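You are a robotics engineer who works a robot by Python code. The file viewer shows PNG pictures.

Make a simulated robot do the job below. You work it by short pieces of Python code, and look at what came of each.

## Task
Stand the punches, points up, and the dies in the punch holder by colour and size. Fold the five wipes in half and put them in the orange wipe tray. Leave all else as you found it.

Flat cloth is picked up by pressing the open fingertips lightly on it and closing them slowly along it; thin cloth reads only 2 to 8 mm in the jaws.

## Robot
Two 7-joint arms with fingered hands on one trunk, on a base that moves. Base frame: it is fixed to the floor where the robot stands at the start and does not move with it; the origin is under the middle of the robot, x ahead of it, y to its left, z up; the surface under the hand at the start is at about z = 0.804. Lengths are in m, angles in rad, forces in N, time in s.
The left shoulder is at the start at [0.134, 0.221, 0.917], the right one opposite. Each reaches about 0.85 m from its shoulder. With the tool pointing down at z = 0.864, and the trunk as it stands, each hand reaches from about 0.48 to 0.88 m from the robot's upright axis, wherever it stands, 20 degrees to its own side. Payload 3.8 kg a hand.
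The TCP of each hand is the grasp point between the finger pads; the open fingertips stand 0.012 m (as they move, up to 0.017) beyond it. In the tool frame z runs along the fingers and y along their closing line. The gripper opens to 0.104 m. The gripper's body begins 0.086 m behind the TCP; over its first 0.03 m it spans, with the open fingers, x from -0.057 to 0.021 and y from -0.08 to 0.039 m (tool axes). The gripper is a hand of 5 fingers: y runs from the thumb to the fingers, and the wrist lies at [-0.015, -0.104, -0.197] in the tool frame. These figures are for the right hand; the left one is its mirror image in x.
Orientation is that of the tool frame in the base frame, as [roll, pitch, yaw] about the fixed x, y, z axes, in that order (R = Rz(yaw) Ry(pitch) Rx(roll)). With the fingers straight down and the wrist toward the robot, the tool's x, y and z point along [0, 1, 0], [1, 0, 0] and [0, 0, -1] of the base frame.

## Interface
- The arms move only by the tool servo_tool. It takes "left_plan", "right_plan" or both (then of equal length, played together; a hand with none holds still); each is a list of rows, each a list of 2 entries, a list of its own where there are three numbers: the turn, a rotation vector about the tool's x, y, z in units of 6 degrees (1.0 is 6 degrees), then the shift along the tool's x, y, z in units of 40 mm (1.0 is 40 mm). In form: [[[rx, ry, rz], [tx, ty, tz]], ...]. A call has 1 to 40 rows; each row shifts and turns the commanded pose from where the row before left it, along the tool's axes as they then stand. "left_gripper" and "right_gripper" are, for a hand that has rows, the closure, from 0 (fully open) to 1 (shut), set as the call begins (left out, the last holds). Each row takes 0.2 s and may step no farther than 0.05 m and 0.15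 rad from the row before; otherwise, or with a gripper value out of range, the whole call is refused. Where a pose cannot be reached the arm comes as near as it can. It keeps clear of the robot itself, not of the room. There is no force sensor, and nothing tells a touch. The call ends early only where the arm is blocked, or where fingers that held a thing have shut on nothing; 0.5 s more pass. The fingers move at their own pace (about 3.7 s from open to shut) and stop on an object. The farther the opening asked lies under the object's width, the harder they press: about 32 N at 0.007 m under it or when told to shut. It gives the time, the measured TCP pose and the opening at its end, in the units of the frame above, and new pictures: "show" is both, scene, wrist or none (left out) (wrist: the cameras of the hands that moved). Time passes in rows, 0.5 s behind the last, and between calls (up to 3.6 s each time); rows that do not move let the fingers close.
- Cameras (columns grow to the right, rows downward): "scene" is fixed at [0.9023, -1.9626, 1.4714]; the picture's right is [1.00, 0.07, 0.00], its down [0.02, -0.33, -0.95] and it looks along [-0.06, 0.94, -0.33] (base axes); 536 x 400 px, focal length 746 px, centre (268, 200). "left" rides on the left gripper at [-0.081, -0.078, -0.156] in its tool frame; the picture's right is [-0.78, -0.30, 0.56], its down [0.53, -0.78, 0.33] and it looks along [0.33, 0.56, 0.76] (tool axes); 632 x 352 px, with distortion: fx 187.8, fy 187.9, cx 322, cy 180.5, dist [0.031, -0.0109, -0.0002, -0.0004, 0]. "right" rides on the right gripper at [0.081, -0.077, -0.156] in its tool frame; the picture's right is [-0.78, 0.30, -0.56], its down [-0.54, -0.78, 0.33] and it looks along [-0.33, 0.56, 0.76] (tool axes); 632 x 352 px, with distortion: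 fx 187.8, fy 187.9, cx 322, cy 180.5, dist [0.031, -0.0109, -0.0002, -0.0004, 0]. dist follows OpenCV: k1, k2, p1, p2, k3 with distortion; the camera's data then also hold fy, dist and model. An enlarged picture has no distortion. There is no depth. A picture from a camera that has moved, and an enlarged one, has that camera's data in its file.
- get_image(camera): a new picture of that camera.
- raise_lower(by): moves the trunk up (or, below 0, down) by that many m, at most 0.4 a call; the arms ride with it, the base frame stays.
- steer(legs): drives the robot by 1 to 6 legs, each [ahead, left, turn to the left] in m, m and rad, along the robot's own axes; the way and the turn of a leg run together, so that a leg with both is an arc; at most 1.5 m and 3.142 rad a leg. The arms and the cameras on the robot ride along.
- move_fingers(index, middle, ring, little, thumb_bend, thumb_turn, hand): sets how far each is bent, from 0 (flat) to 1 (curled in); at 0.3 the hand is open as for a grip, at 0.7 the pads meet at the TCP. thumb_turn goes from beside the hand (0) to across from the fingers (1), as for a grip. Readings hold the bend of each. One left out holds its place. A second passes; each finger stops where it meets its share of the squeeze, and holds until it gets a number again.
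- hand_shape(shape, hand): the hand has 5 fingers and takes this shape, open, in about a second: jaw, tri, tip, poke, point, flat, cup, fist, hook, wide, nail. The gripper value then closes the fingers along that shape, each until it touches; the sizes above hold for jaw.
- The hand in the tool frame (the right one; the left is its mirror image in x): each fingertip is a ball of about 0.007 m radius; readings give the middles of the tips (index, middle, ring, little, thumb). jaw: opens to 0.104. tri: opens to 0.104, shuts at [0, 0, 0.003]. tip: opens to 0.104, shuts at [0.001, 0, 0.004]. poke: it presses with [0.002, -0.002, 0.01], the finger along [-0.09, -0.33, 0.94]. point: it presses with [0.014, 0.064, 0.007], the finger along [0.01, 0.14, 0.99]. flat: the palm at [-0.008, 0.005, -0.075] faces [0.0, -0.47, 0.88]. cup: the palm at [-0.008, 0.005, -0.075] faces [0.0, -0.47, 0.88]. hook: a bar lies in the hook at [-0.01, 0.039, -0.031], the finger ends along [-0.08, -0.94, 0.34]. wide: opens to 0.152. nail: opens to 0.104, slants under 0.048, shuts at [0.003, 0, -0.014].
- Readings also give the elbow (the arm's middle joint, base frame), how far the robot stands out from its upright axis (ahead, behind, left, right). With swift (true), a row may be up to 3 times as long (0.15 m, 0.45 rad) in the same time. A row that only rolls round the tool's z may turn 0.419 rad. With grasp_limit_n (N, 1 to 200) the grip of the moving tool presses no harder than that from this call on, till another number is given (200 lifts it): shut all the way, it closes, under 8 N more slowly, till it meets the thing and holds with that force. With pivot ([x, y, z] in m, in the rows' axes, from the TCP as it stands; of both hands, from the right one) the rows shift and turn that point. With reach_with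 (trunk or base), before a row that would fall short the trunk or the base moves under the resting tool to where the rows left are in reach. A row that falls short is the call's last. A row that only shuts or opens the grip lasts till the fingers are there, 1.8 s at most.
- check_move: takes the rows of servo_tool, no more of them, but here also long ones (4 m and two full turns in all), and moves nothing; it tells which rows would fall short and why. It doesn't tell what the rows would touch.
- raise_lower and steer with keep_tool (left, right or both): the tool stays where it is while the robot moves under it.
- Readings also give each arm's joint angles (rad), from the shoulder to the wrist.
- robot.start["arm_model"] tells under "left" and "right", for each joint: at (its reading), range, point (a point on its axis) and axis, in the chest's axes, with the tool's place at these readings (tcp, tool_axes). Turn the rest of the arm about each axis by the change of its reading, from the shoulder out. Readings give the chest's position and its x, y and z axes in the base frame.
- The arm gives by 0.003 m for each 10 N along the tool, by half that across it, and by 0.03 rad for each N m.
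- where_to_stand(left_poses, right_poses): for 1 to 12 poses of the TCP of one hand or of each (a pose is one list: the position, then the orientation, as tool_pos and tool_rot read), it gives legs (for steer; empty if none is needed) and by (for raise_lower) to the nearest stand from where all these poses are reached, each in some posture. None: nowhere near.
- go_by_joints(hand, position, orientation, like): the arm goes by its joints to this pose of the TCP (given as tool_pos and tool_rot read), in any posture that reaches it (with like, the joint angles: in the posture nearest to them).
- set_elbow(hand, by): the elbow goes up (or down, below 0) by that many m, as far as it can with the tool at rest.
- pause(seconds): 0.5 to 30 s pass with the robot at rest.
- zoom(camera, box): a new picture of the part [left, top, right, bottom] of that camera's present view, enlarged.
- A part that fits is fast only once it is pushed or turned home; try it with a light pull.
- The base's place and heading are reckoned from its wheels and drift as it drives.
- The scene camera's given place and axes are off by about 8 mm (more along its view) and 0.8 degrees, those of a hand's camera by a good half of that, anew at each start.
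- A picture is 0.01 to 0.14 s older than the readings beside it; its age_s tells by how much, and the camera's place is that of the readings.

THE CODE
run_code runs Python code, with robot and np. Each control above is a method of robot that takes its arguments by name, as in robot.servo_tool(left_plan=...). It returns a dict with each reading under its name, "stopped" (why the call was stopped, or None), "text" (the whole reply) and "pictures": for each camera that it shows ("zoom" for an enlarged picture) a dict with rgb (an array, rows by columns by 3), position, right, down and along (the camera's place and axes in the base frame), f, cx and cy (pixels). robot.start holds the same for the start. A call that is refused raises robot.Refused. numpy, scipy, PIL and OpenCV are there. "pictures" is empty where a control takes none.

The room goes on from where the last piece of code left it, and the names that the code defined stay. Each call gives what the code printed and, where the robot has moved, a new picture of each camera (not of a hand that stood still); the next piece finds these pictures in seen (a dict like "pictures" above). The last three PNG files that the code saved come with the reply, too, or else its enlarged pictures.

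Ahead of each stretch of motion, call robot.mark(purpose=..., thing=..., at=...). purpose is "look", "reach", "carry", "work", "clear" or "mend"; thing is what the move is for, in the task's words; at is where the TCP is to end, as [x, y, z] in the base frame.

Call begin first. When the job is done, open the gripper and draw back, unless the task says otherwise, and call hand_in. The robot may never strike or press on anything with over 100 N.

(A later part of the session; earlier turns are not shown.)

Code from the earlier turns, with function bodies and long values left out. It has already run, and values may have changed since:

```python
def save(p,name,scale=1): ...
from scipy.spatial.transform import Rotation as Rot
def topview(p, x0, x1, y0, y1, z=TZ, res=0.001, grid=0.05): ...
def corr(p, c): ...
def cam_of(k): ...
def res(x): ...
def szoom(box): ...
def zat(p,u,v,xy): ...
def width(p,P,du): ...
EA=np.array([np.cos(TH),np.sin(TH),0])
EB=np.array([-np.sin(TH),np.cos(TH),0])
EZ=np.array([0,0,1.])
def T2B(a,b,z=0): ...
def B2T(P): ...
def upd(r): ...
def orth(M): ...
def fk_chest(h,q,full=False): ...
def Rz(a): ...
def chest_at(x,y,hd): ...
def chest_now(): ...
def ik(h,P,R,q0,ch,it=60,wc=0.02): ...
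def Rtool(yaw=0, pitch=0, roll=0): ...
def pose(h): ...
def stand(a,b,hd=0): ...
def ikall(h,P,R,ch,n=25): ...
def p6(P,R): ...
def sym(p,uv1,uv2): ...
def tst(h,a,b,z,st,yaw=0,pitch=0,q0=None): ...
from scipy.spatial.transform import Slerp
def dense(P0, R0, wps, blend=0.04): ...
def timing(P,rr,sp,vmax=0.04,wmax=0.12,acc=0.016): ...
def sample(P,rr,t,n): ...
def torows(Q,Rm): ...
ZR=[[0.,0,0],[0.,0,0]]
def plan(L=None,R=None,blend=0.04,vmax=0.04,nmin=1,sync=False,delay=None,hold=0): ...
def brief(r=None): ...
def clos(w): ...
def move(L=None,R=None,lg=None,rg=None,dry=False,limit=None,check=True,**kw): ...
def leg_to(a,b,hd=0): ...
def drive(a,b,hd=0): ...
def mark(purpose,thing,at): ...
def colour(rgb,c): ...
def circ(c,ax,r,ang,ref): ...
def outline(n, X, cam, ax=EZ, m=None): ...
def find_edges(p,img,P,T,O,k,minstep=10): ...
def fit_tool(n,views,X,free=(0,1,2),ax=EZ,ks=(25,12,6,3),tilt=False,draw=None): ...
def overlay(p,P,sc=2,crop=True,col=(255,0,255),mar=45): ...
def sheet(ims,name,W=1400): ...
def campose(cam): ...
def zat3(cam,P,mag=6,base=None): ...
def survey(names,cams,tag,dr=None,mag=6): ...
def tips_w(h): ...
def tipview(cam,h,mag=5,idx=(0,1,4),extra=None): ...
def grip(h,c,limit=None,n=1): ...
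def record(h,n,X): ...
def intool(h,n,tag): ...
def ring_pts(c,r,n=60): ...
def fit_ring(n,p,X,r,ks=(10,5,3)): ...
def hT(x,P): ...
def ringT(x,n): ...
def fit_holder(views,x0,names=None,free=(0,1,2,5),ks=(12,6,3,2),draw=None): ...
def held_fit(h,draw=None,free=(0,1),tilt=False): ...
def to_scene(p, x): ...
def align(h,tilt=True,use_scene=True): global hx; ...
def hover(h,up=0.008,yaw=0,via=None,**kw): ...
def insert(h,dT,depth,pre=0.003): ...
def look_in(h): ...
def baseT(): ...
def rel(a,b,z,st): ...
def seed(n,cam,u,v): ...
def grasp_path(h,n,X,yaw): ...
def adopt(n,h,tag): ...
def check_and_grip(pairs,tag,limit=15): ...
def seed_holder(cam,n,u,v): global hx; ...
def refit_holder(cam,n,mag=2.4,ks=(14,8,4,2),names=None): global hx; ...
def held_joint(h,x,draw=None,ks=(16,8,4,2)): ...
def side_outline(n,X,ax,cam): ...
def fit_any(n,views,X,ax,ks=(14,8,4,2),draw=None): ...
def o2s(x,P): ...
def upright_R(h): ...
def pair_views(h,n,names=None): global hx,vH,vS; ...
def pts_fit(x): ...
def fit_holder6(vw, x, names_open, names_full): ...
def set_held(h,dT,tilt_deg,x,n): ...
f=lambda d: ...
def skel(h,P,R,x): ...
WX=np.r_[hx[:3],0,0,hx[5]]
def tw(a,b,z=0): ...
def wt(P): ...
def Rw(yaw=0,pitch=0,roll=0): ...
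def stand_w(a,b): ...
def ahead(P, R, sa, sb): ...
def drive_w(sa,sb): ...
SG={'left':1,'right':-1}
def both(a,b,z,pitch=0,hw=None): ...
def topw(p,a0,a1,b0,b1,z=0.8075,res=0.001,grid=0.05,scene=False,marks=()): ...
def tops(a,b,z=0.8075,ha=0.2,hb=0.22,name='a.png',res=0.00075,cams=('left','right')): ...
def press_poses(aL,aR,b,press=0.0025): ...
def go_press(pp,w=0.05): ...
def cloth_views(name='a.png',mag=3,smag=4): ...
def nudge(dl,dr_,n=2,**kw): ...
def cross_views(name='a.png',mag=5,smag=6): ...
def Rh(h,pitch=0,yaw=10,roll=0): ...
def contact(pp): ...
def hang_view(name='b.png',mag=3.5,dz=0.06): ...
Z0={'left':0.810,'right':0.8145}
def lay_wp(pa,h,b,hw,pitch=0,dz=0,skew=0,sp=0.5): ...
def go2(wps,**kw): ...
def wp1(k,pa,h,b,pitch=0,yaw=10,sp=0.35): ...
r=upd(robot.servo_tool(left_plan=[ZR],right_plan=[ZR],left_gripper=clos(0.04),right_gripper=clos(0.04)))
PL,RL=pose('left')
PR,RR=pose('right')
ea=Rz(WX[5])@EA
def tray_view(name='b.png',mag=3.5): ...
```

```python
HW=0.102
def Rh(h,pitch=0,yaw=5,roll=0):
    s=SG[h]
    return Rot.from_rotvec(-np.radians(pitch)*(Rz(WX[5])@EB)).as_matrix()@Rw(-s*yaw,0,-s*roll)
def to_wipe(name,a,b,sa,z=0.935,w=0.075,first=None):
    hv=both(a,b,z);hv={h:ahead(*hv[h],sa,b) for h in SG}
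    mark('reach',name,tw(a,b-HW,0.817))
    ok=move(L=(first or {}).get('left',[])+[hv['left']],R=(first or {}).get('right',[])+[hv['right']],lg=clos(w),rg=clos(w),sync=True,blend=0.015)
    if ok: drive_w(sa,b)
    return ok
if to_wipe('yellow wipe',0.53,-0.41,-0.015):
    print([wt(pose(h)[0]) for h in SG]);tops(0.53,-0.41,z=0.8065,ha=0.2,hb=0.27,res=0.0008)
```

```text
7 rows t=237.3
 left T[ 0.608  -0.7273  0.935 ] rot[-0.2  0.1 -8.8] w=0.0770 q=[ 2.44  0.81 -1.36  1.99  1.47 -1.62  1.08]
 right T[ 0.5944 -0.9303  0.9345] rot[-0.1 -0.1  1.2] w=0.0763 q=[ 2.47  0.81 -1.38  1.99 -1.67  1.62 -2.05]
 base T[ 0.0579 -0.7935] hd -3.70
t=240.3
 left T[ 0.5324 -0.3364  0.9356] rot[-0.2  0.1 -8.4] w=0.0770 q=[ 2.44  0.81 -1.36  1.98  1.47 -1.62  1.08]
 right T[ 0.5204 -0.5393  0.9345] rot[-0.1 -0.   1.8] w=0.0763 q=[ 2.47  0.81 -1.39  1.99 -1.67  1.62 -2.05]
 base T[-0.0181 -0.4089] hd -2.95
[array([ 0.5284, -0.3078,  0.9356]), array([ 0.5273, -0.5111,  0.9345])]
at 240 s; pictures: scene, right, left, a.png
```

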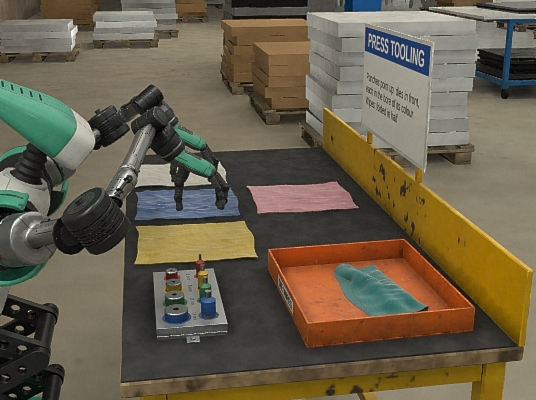

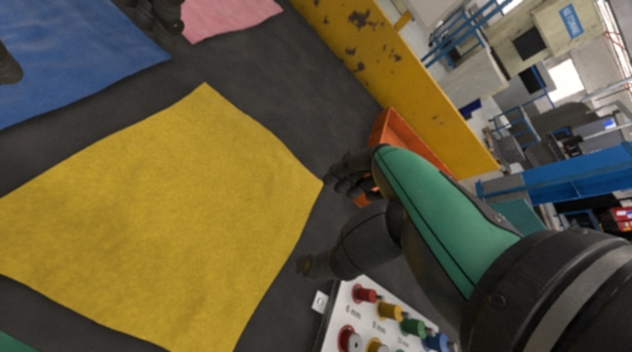

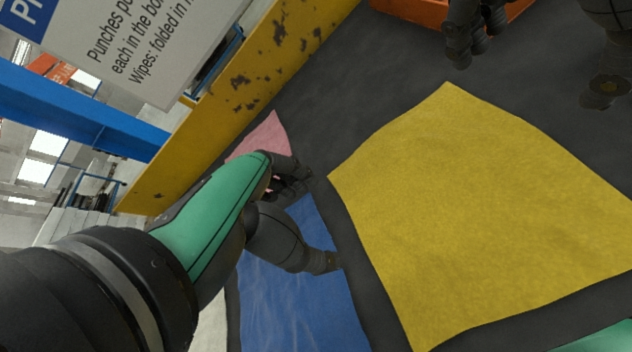

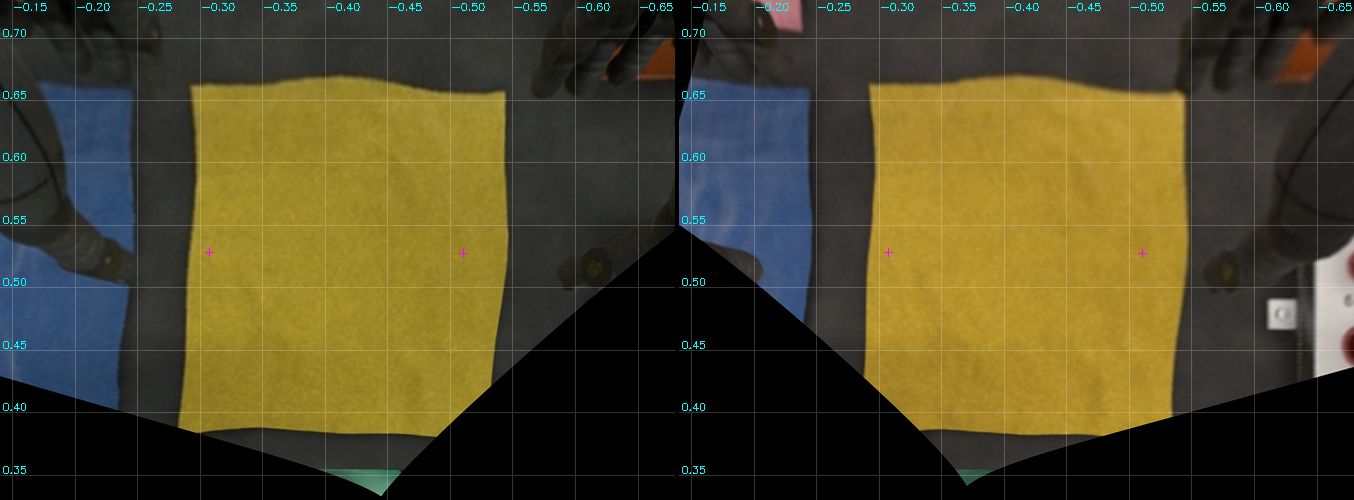

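```python
ZC={'left':0.8144,'right':0.8189};PIT={'left':1.1,'right':0.7}
def press_poses(aL,aR,b,press=0.0025):
    return {h:(tw(a-0.001,b+SG[h]*HW-0.003,ZC[h]-press),Rh(h,PIT[h])) for h,a in(('left',aL),('right',aR))}
def go_press(pp):
    return move(L=[(pp['left'][0]+[0,0,0.016],pp['left'][1],0.8),(*pp['left'],0.16)],R=[(pp['right'][0]+[0,0,0.016],pp['right'][1],0.8),(*pp['right'],0.16)],blend=0.005,sync=True)
pp=press_poses(0.522,0.517,-0.416)
mark('reach','yellow wipe',pp['right'][0])
go_press(pp);contact(pp)
```

```text
8 rows t=242.5
 left T[ 0.522  -0.3454  0.8143] rot[ 0.2 -0.6 -8.2] w=0.0695 q=[ 2.25  0.88 -1.5   2.22  1.21 -1.48  1.26]
 right T[ 0.5071 -0.5489  0.8181] rot[ 0.1 -0.6  1.6] w=0.0760 q=[ 2.27  0.96 -1.5   2.25 -1.91  1.46 -1.91]
 base T[-0.0181 -0.4089] hd -2.95
left off aim mm [-2.5 -0.2  2.4] turn (tool xyz) deg [0.49 0.13 0.07] [0.46, 0.44, 0.45, 0.45, 0.42, 0.99] [[-5.6, 37.7, 3.8], [11.1, 40.5, 3.2], [26.6, 39.4, 0.3], [42.6, 42.1, -12.4], [-0.1, -43.0, 2.8]]
right off aim mm [-1.4 -0.2  1.7] turn (tool xyz) deg [0.09 0.17 0.27] [0.41, 0.41, 0.41, 0.42, 0.41, 0.99] [[6.4, 44.7, 4.3], [-10.9, 45.3, 5.1], [-26.5, 46.2, -0.2], [-43.3, 46.5, -13.9], [0.1, -45.2, 3.7]]
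at 243 s; pictures: scene, right, left
```

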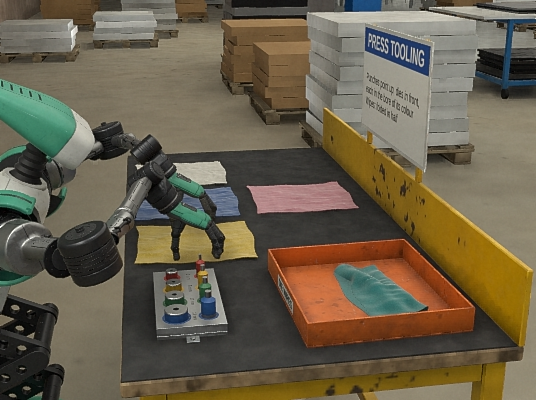

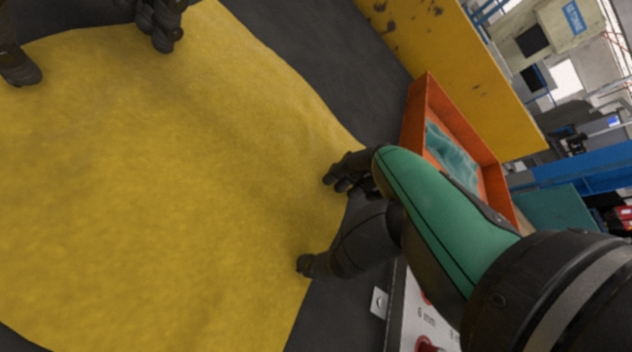

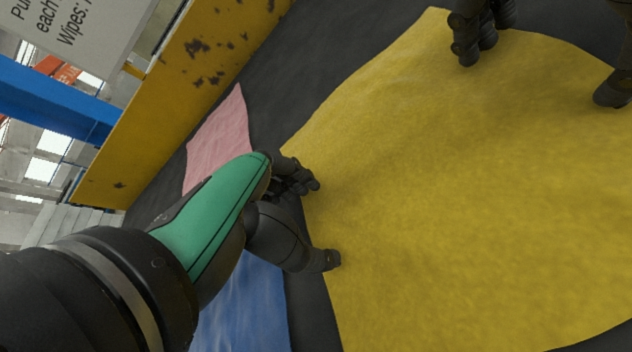

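```python
ea=Rz(WX[5])@EA
def slide_rows(h,dist,n,dz=0,dpitch=0,pad=0):
    R=pose(h)[1];rows=[]
    for i in range(n): rows.append([[-dpitch/6 if i==0 else 0.,0.,0.],list(map(float,R.T@(ea*dist/n+EZ*(dz if i==0 else 0))/0.04))])
    return rows+[ZR]*pad
def edges_view(a,b,name='a.png'):
    tops(a,b,z=0.8065,ha=0.17,hb=0.17,res=0.0006,name=name)
mark('work','yellow wipe',pose('right')[0]+ea*0.035)
r=upd(robot.servo_tool(left_plan=slide_rows('left',0.016,6,0,-0.3,1),right_plan=slide_rows('right',0.018,6,-0.0006,0,1),left_gripper=clos(0.04),right_gripper=clos(0.04)));brief(r)
contact(pp);edges_view(0.53,-0.416);cross_views('b.png',2.5,4)
```

```text
t=244.5 STOPPED: stopped in row 6 (right hand): the held thing left the tool; the commanded pose is now the measured one
 left T[ 0.5394 -0.3471  0.8142] rot[ 0.1 -0.7 -8. ] w=0.0148 q=[ 2.24  0.86 -1.5   2.16  1.2  -1.46  1.23]
 right T[ 0.5261 -0.5492  0.8188] rot[ 0.1 -0.5  1.6] w=0.0428 q=[ 2.26  0.93 -1.5   2.18 -1.91  1.45 -1.95]
 base T[-0.018 -0.409] hd -2.95
left off aim mm [14.8 -1.9  2.3] turn (tool xyz) deg [ 0.37  0.02 -0.05] [0.66, 0.65, 0.69, 0.69, 0.65, 1.0] [[-5.9, 12.8, 4.1], [10.7, 12.9, 3.8], [26.9, 9.1, -0.8], [43.5, 11.0, -12.2], [-0.5, -12.1, 2.0]]
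right off aim mm [17.5 -0.6  2.4] turn (tool xyz) deg [0.2  0.17 0.27] [0.54, 0.54, 0.55, 0.55, 0.52, 1.0] [[5.8, 28.0, 4.0], [-10.7, 26.6, 3.7], [-26.7, 27.1, -0.4], [-43.3, 28.9, -11.6], [-0.7, -33.3, 2.6]]
at 245 s; pictures: scene, right, left, a.png, b.png
```

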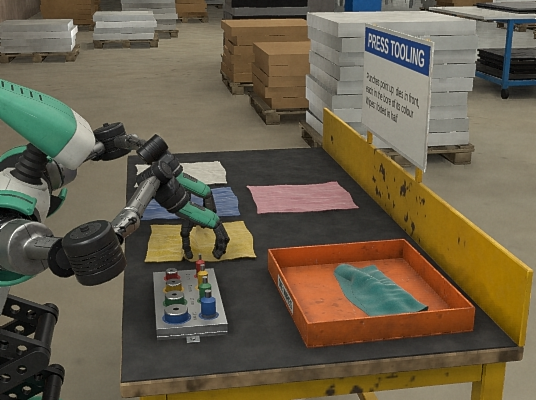

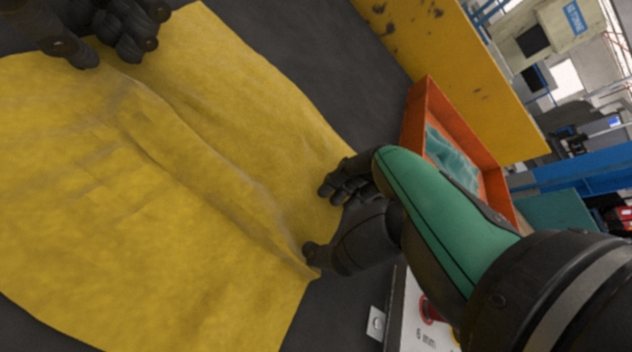

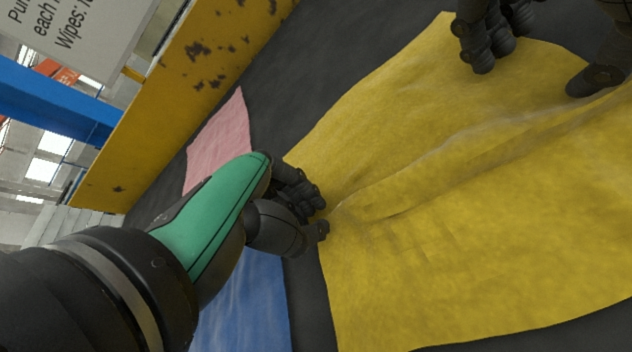

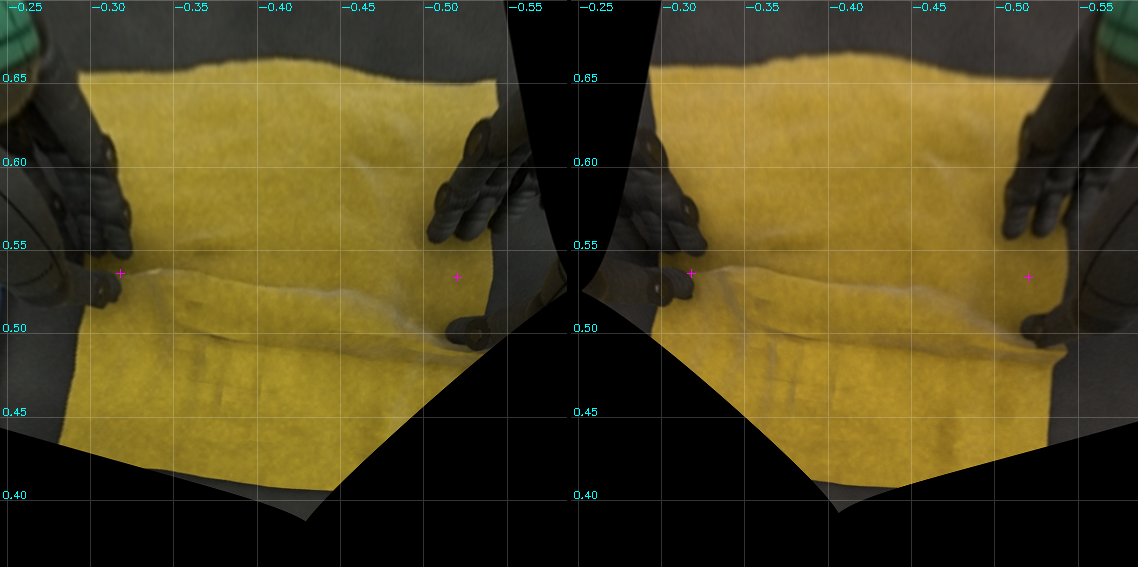

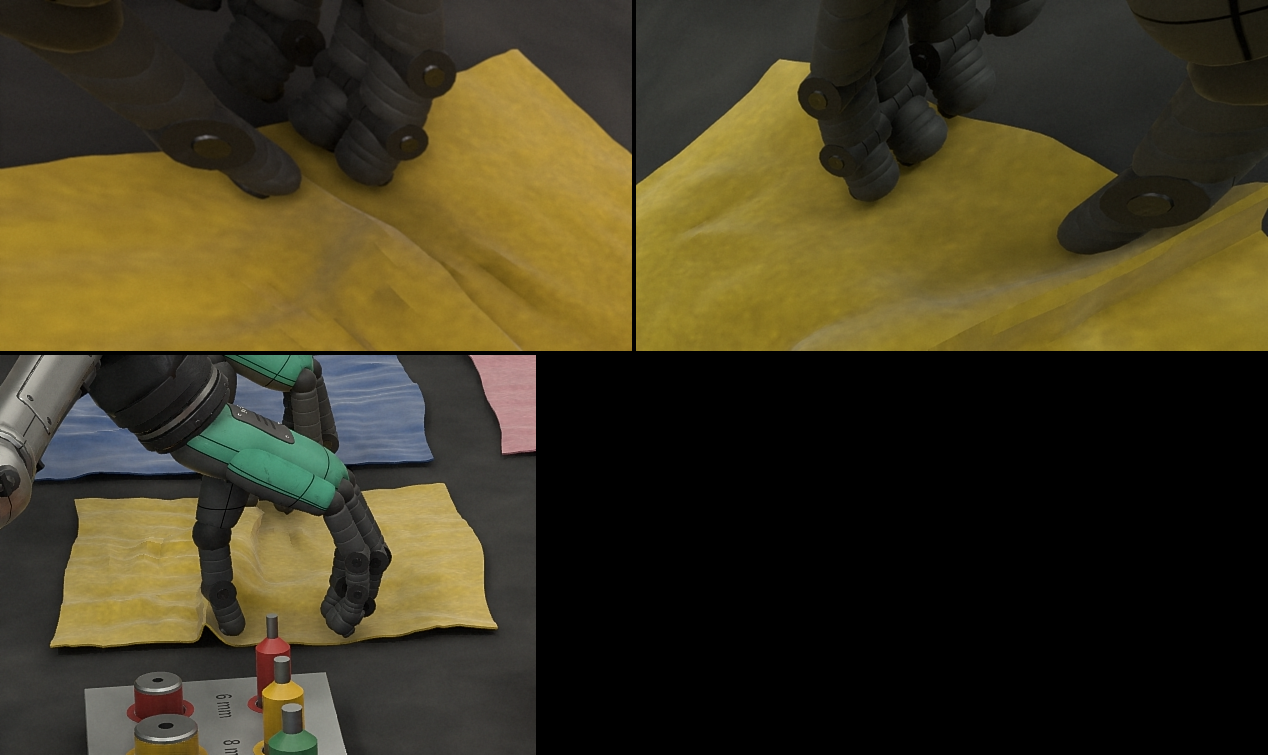

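```python
PL,RL=pose('left');PR,RR=pose('right')
Pn=tw(0.508,-0.519,0.8186)
mark('work','yellow wipe',Pn)
move(L=[(PL-[0,0,0.0015],RL,0.2)],R=[(PR+[0,0,0.022],Rh('right',0.7),0.4),(Pn+[0,0,0.024],Rh('right',0.7),0.4)],lg=1.0,rg=clos(0.072),blend=0.008,hold=1)
contact(pp);edges_view(0.53,-0.416);cross_views('b.png',2.5,4)
```

```text
5 rows t=246.9
 left T[ 0.5392 -0.347   0.8141] rot[ 0.1 -0.8 -8. ] w=0.0000 q=[ 2.24  0.86 -1.5   2.16  1.2  -1.46  1.23]
 right T[ 0.4997 -0.547   0.8409] rot[ 0.  -0.9  1.6] w=0.0716 q=[ 2.3   0.95 -1.45  2.25 -1.85  1.51 -1.92]
 base T[-0.0181 -0.4089] hd -2.95
left off aim mm [14.7 -1.8  2.2] turn (tool xyz) deg [ 0.32  0.08 -0.05] [0.7, 0.71, 0.72, 0.72, 0.7, 1.0] [[-10.2, 3.1, 4.5], [11.0, 2.0, 4.5], [27.2, -0.3, 0.9], [43.6, 0.8, -12.1], [0.1, 1.9, 1.4]]
right off aim mm [-8.9  1.7 24.5] turn (tool xyz) deg [-0.2   0.06  0.27] [0.42, 0.42, 0.42, 0.43, 0.43, 0.99] [[6.0, 43.2, 3.6], [-10.8, 42.4, 3.9], [-26.8, 42.7, -0.7], [-42.8, 45.2, -12.9], [0.0, -44.2, 3.5]]
at 250 s; pictures: scene, right, left, a.png, b.png
```

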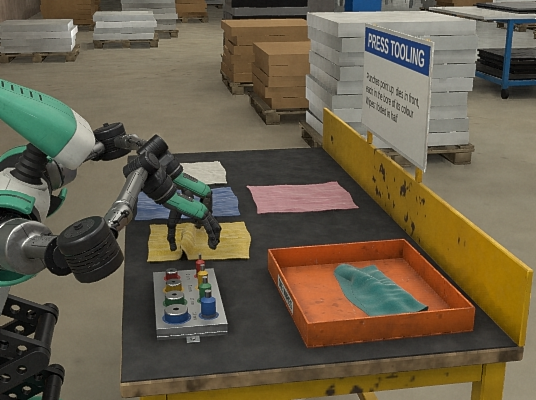

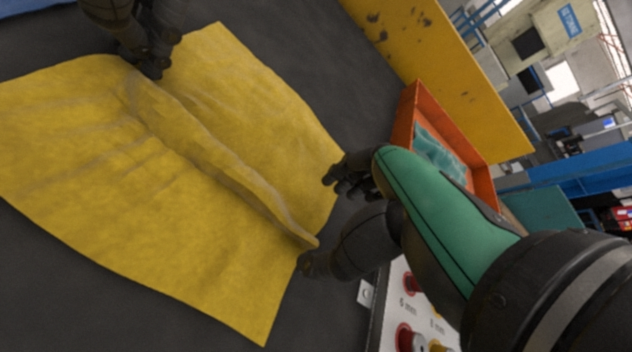

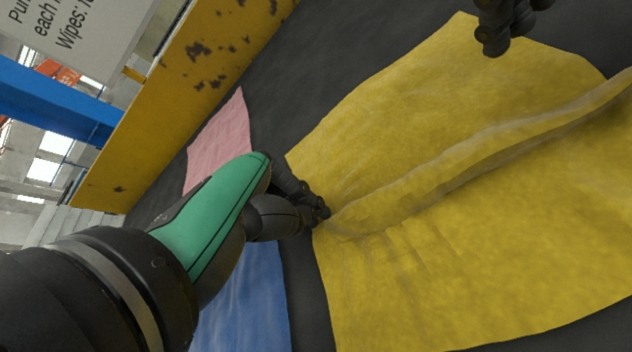

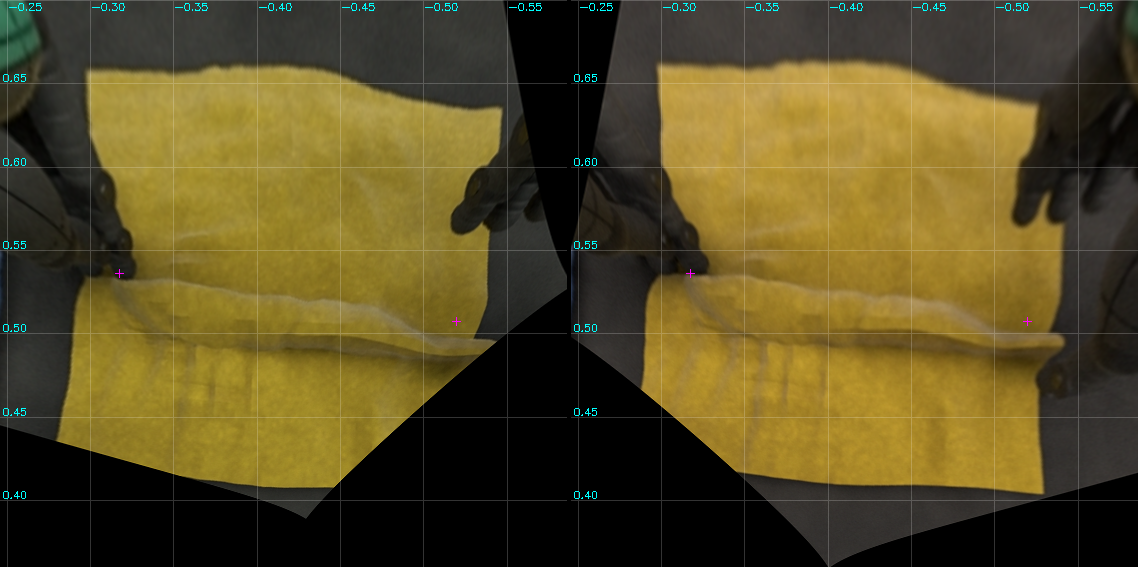

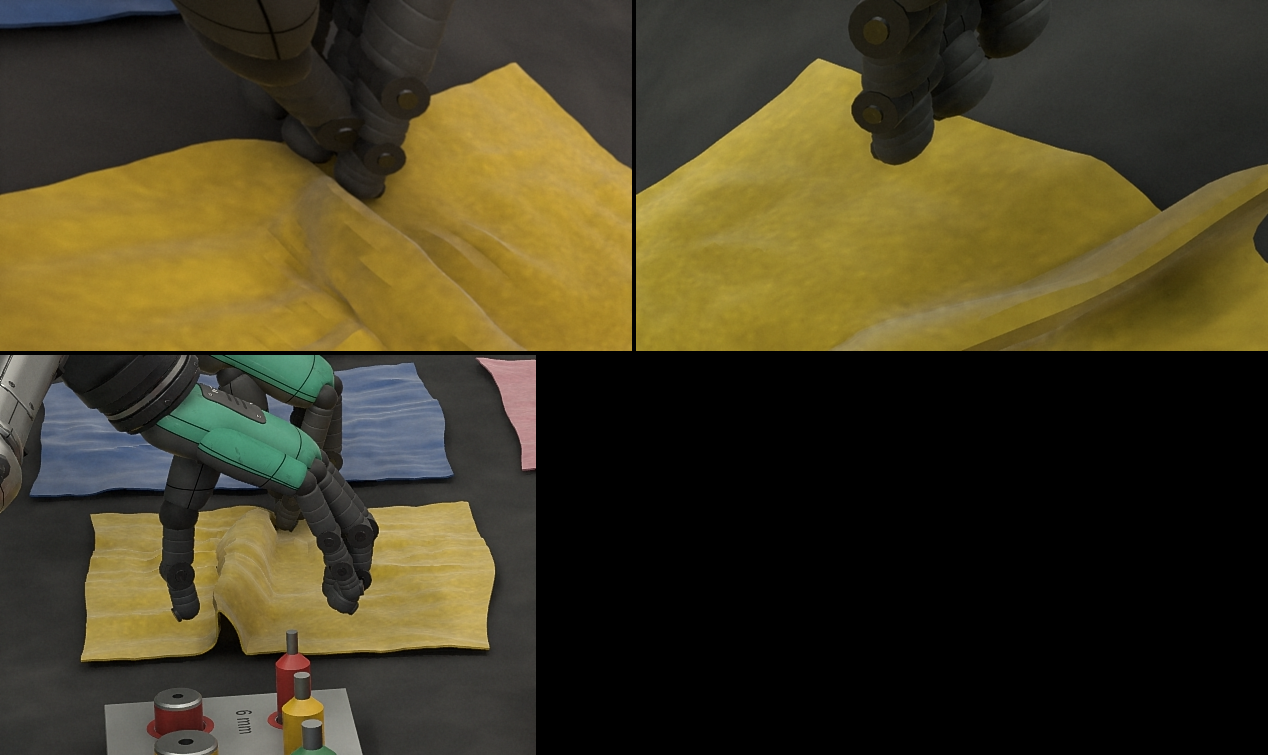

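```python
PL,RL=pose('left');PR,RR=pose('right')
Pl=tw(0.522,-0.319,0.8142)
mark('mend','yellow wipe',Pl)
move(L=[(PL+[0,0,0.024],RL,0.4),(Pl+[0,0,0.026],Rh('left',0.7),0.25)],R=[(tw(0.508,-0.519,0.8186-0.0015),Rh('right',0.7),0.2)],lg=clos(0.066),blend=0.008,hold=4)
contact(pp);edges_view(0.53,-0.416);cross_views('b.png',2.5,4)
```

```text
8 rows t=253.0
 left T[ 0.5249 -0.3469  0.8381] rot[ 0.1 -0.7 -8. ] w=0.0634 q=[ 2.27  0.86 -1.45  2.18  1.26 -1.52  1.23]
 right T[ 0.5012 -0.5458  0.8182] rot[ 0.  -0.7  2.2] w=0.0731 q=[ 2.26  0.96 -1.48  2.27 -1.91  1.48 -1.9 ]
 base T[-0.0181 -0.4089] hd -2.95
left off aim mm [ 0.4 -1.7 26.2] turn (tool xyz) deg [ 0.37  0.02 -0.05] [0.45, 0.45, 0.45, 0.46, 0.47, 1.0] [[-6.4, 40.4, 3.7], [10.8, 40.3, 4.5], [27.0, 40.9, -0.7], [41.6, 39.0, -11.4], [0.1, -40.6, 2.3]]
right off aim mm [-7.4  2.8  1.8] turn (tool xyz) deg [-0.02  0.06 -0.25] [0.42, 0.43, 0.44, 0.45, 0.42, 0.99] [[6.0, 43.2, 3.6], [-10.8, 42.4, 3.9], [-27.5, 40.9, 0.0], [-43.5, 43.9, -12.2], [0.0, -44.2, 3.5]]
at 253 s; pictures: scene, right, left, a.png, b.png
```

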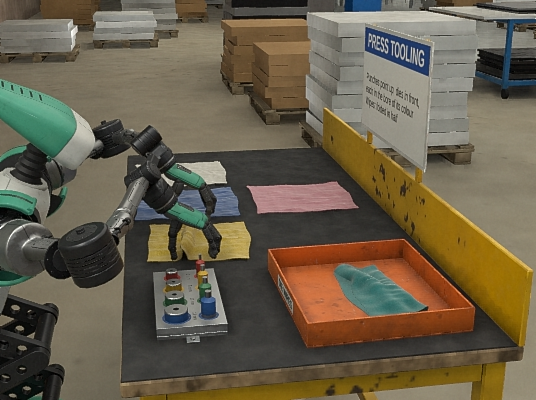

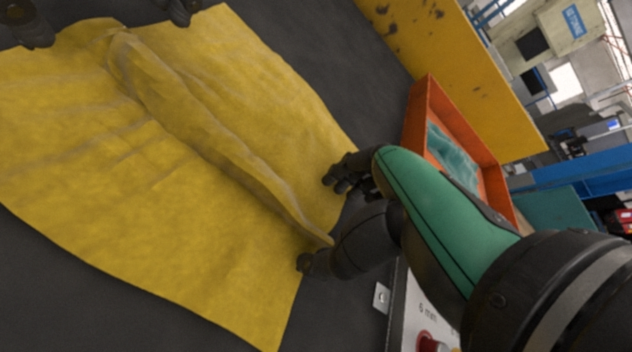

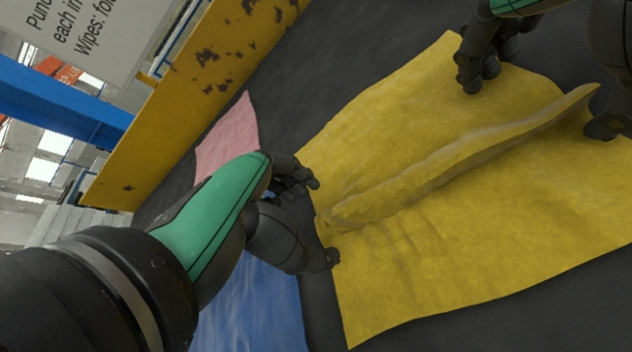

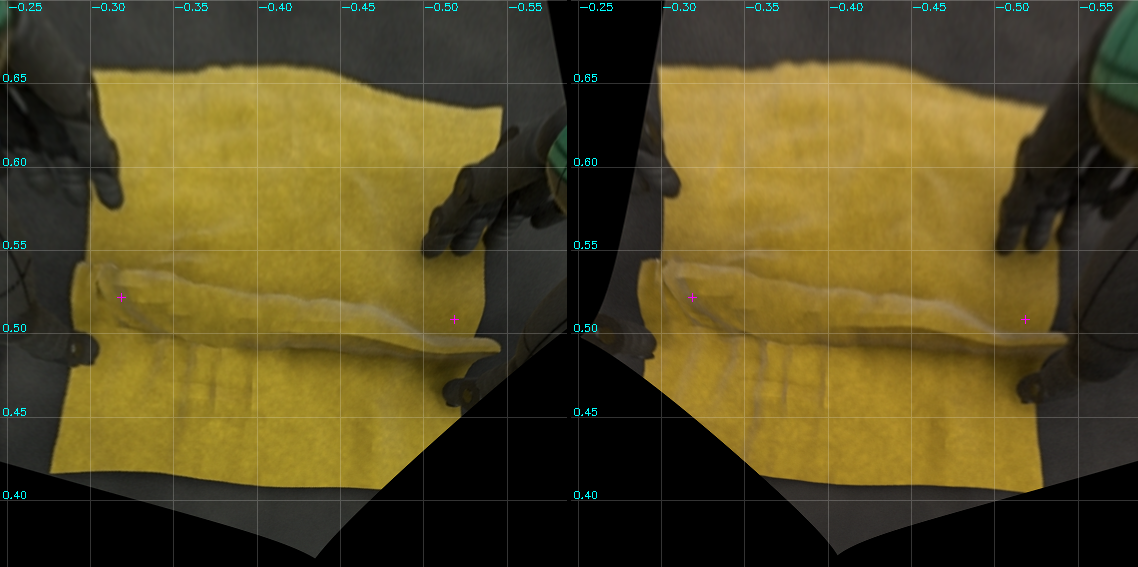

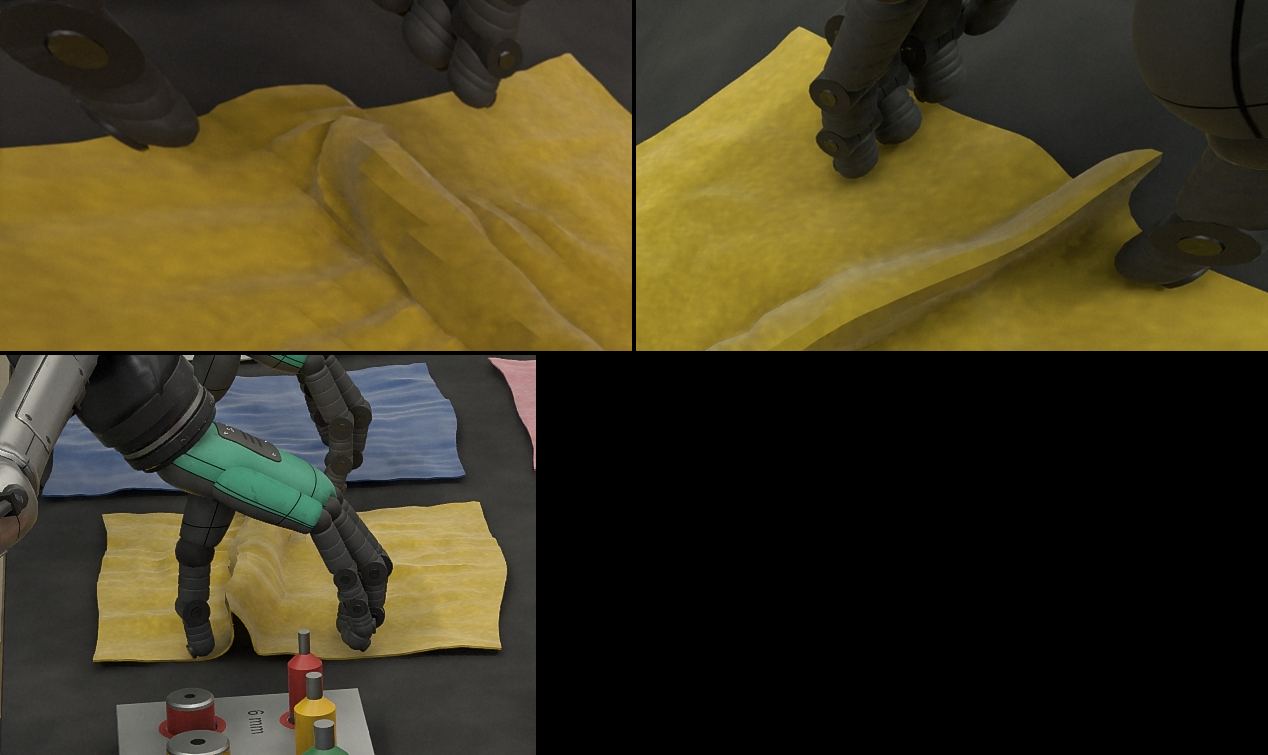

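```python
PR,RR=pose('right');PL,RL=pose('left')
mark('work','yellow wipe',tw(0.526,-0.512,0.818))
Q=[PR+(tw(0.527,-0.512,0)-[PR[0],PR[1],0])*s for s in np.linspace(0,1,8)]
rowsR=torows(np.array(Q),[RR]*8)+[ZR]*6
Rl=Rh('left',0.7,9);rl=torows(np.array([PL+(tw(0.532,-0.322,0.842)-PL)*s for s in np.linspace(0,1,5)]),Slerp([0,1],Rot.from_matrix(np.array([RL,Rl])))(np.linspace(0,1,5)).as_matrix())+[ZR]*9
print(robot.check_move(left_plan=rl,right_plan=rowsR)['text'][:200])
r=upd(robot.servo_tool(left_plan=rl,right_plan=rowsR,right_gripper=1.0));brief(r)
contact(pp);edges_view(0.53,-0.416);cross_views('b.png',2.5,4)
```

```text
every row is in reach
left fingertips at the last pose, as now bent (base frame): [[0.643, -0.222, 0.838], [0.643, -0.205, 0.838], [0.643, -0.189, 0.842], [0.641, -0.174, 0.853], [0.562, -0.217, 0.838
t=254.8 STOPPED: stopped in row 5 (right hand): the held thing left the tool; the commanded pose is now the measured one
 left T[ 0.5354 -0.3506  0.8422] rot[  0.1  -0.6 -12.2] w=0.0634 q=[ 2.26  0.86 -1.44  2.14  1.28 -1.47  1.13]
 right T[ 0.5126 -0.5425  0.8192] rot[-0.1 -0.6  2.2] w=0.0166 q=[ 2.26  0.92 -1.48  2.22 -1.91  1.47 -1.92]
 base T[-0.018 -0.409] hd -2.95
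left off aim mm [10.8 -5.4 30.3] turn (tool xyz) deg [0.48 0.02 4.08] [0.45, 0.45, 0.45, 0.46, 0.47, 1.0] [[-6.4, 40.4, 3.7], [10.8, 40.3, 4.5], [27.0, 40.9, -0.7], [41.6, 39.0, -11.4], [0.1, -40.6, 2.3]]
right off aim mm [4.  6.2 2.8] turn (tool xyz) deg [ 0.09 -0.05 -0.31] [0.69, 0.64, 0.66, 0.62, 0.6, 1.0] [[5.6, 7.3, 4.1], [-11.1, 15.3, 4.2], [-26.1, 12.1, 1.0], [-43.4, 18.5, -12.4], [-0.4, -22.9, 2.9]]
at 255 s; pictures: scene, right, left, a.png, b.png
```

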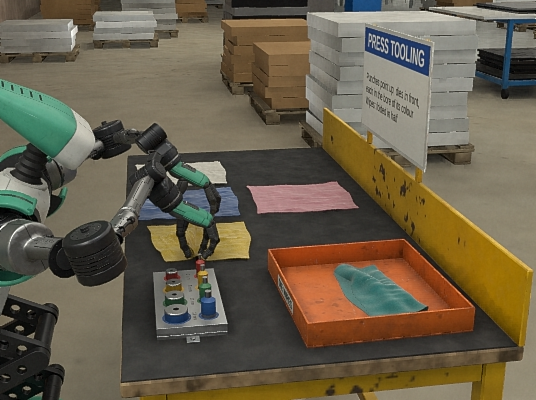

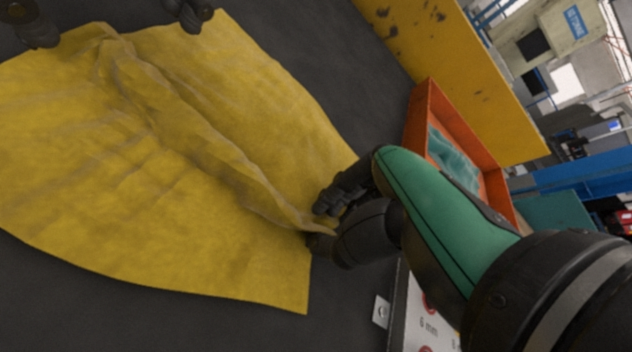

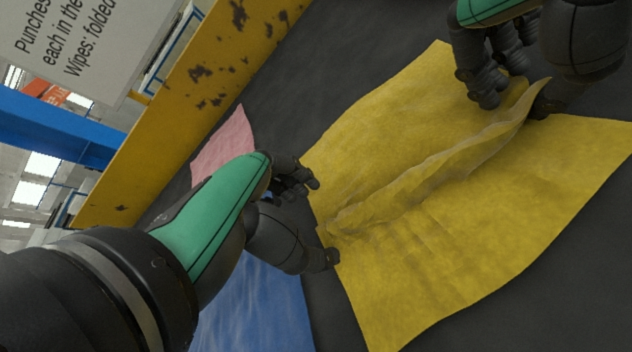

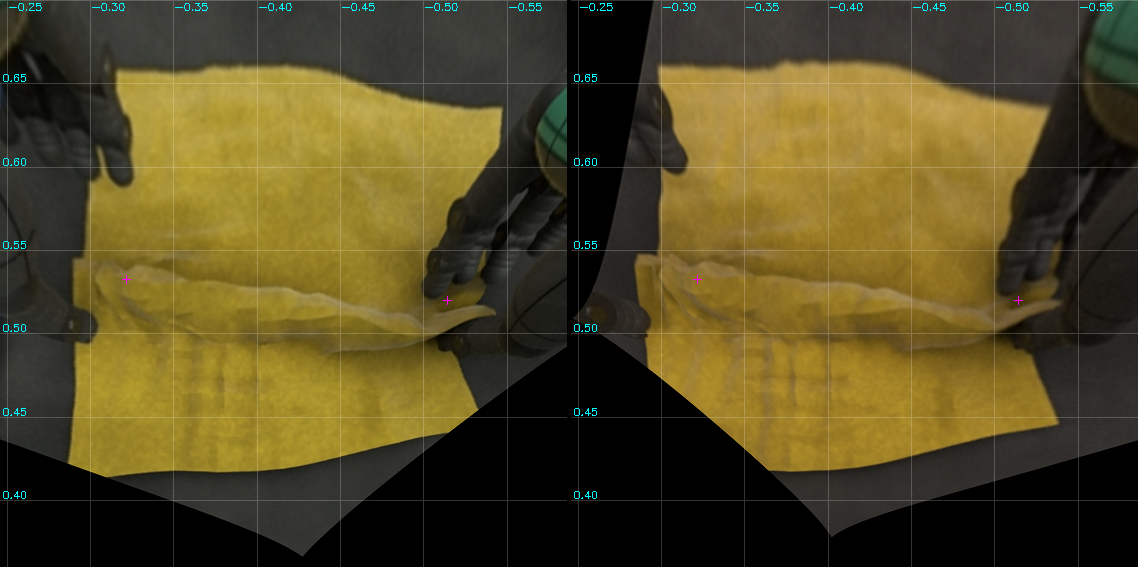

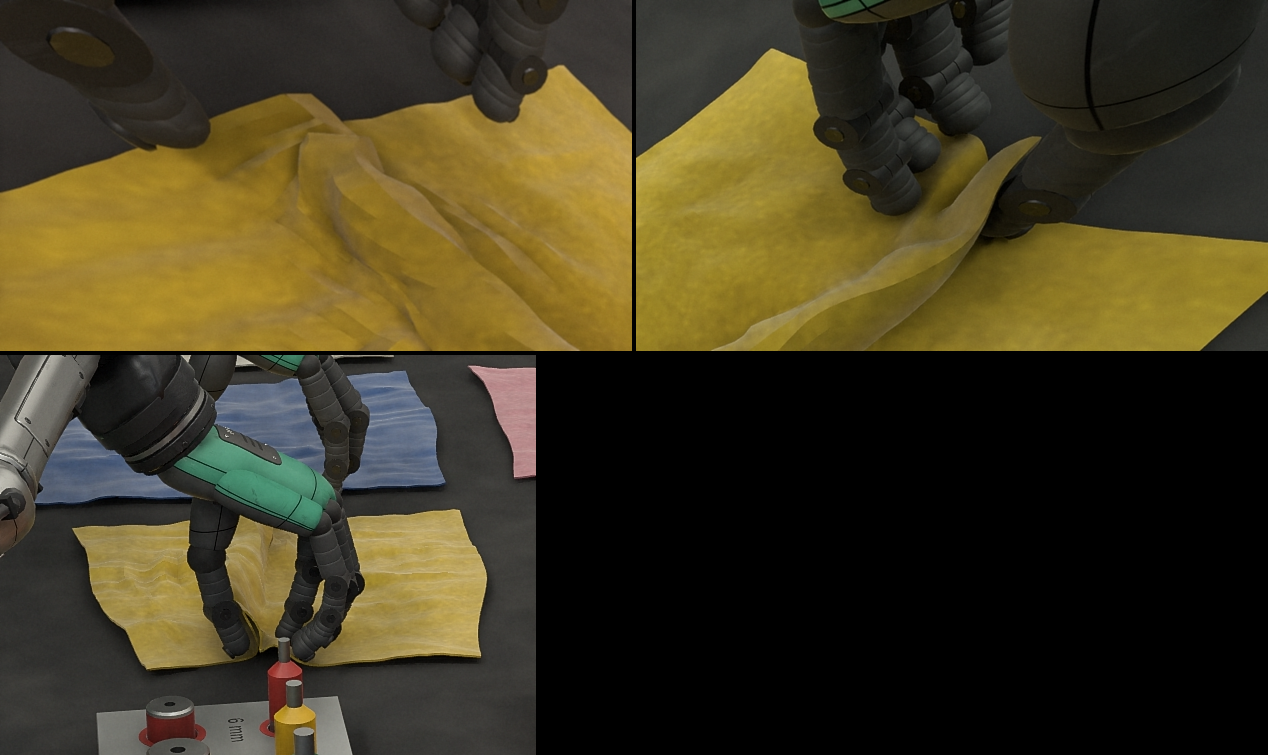

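```python
PR,RR=pose('right');Rl=Rh('left',0.7,12)
mark('work','yellow wipe',tw(0.53,-0.328,0.814))
move(L=[(tw(0.530,-0.328,0.826),Rl,0.3),(tw(0.530,-0.328,0.8142-0.002),Rl,0.15)],R=[(PR,RR)],rg=1.0,blend=0.005,nmin=6)
contact(pp);cross_views('b.png',2.5,4)
```

```text
6 rows t=256.6
 left T[ 0.533  -0.3569  0.814 ] rot[  0.1  -0.7 -15.1] w=0.0637 q=[ 2.2   0.87 -1.46  2.17  1.22 -1.41  1.12]
 right T[ 0.5123 -0.5424  0.8193] rot[-0.1 -0.7  2.2] w=0.0000 q=[ 2.25  0.93 -1.48  2.23 -1.92  1.47 -1.92]
 base T[-0.0181 -0.4089] hd -2.95
left off aim mm [  8.5 -11.7   2.1] turn (tool xyz) deg [ 0.36 -0.04  7.06] [0.45, 0.45, 0.45, 0.46, 0.47, 1.0] [[-6.4, 40.4, 3.7], [10.8, 40.3, 4.5], [27.0, 40.9, -0.7], [41.6, 39.0, -11.4], [0.1, -40.6, 2.3]]
right off aim mm [3.7 6.2 2.9] turn (tool xyz) deg [-0.02 -0.05 -0.31] [0.71, 0.71, 0.72, 0.72, 0.65, 1.0] [[6.5, -0.1, 2.8], [-11.5, 1.8, 3.9], [-27.2, -0.2, 0.1], [-43.2, 0.9, -14.1], [1.5, -14.1, 3.4]]
at 257 s; pictures: scene, right, left, b.png
```

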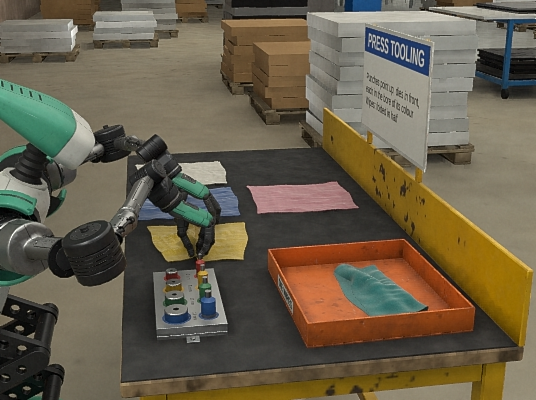

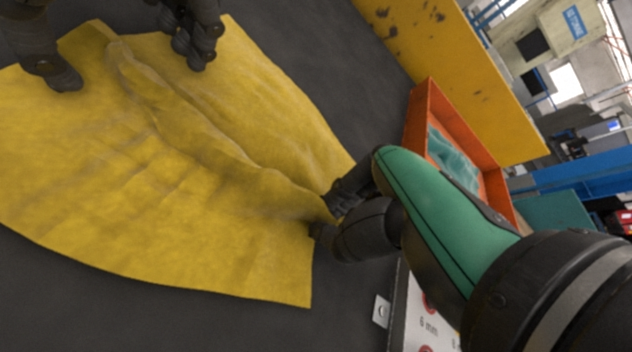

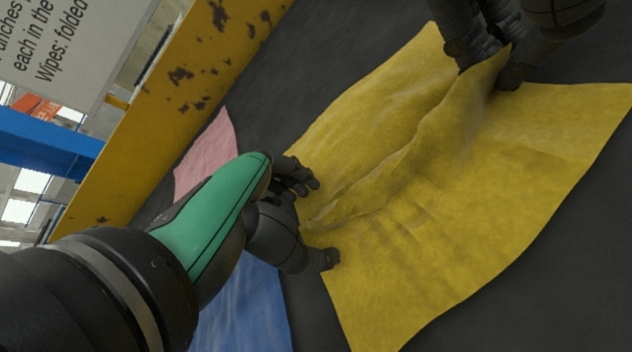

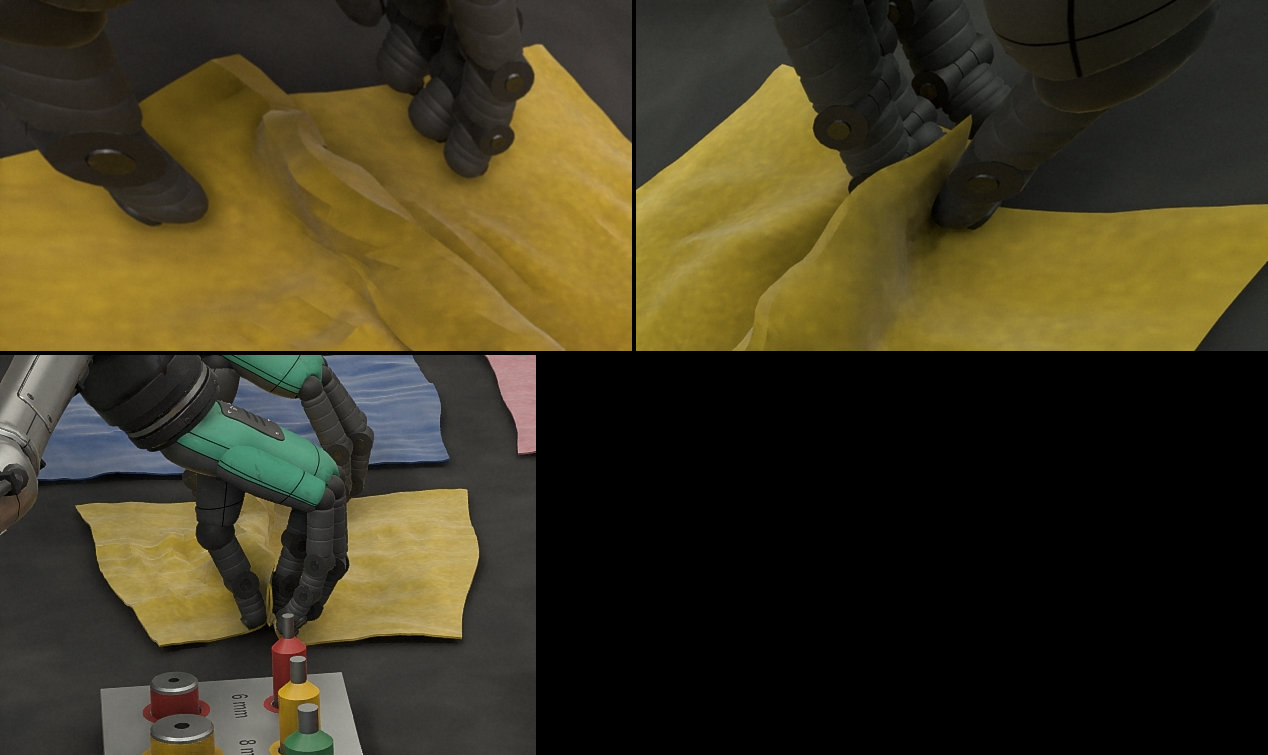

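```python
brief()
```

```text
t=256.6
 left T[ 0.533  -0.3569  0.814 ] rot[  0.1  -0.7 -15.1] w=0.0637 q=[ 2.2   0.87 -1.46  2.17  1.22 -1.41  1.12]
 right T[ 0.5123 -0.5424  0.8193] rot[-0.1 -0.7  2.2] w=0.0000 q=[ 2.25  0.93 -1.48  2.23 -1.92  1.47 -1.92]
 base T[-0.0181 -0.4089] hd -2.95
at 257 s; pictures: none, as the robot has not moved
```

```python
mark('reach','yellow wipe',pose('left')[0])
grip('left',1.0)
cross_views()
```

```text
t=260.6
 left T[ 0.5323 -0.3574  0.8135] rot[  0.   -0.7 -15.3] w=0.0000 q=[ 2.2   0.87 -1.46  2.17  1.22 -1.41  1.12]
 right T[ 0.5123 -0.5427  0.8195] rot[-0.1 -0.7  2.2] w=0.0000 q=[ 2.26  0.93 -1.48  2.23 -1.92  1.47 -1.92]
 base T[-0.0181 -0.4089] hd -2.95
[[-0.0052, 0.0058, 0.003], [0.0131, -0.0009, 0.0028], [0.0274, 0.0001, -0.0004], [0.0428, 0.0397, -0.0115], [0.0004, -0.0061, 0.0009]] [0.71, 0.72, 0.72, 0.46, 0.69, 1.0]
at 261 s; pictures: scene, left, a.png
```

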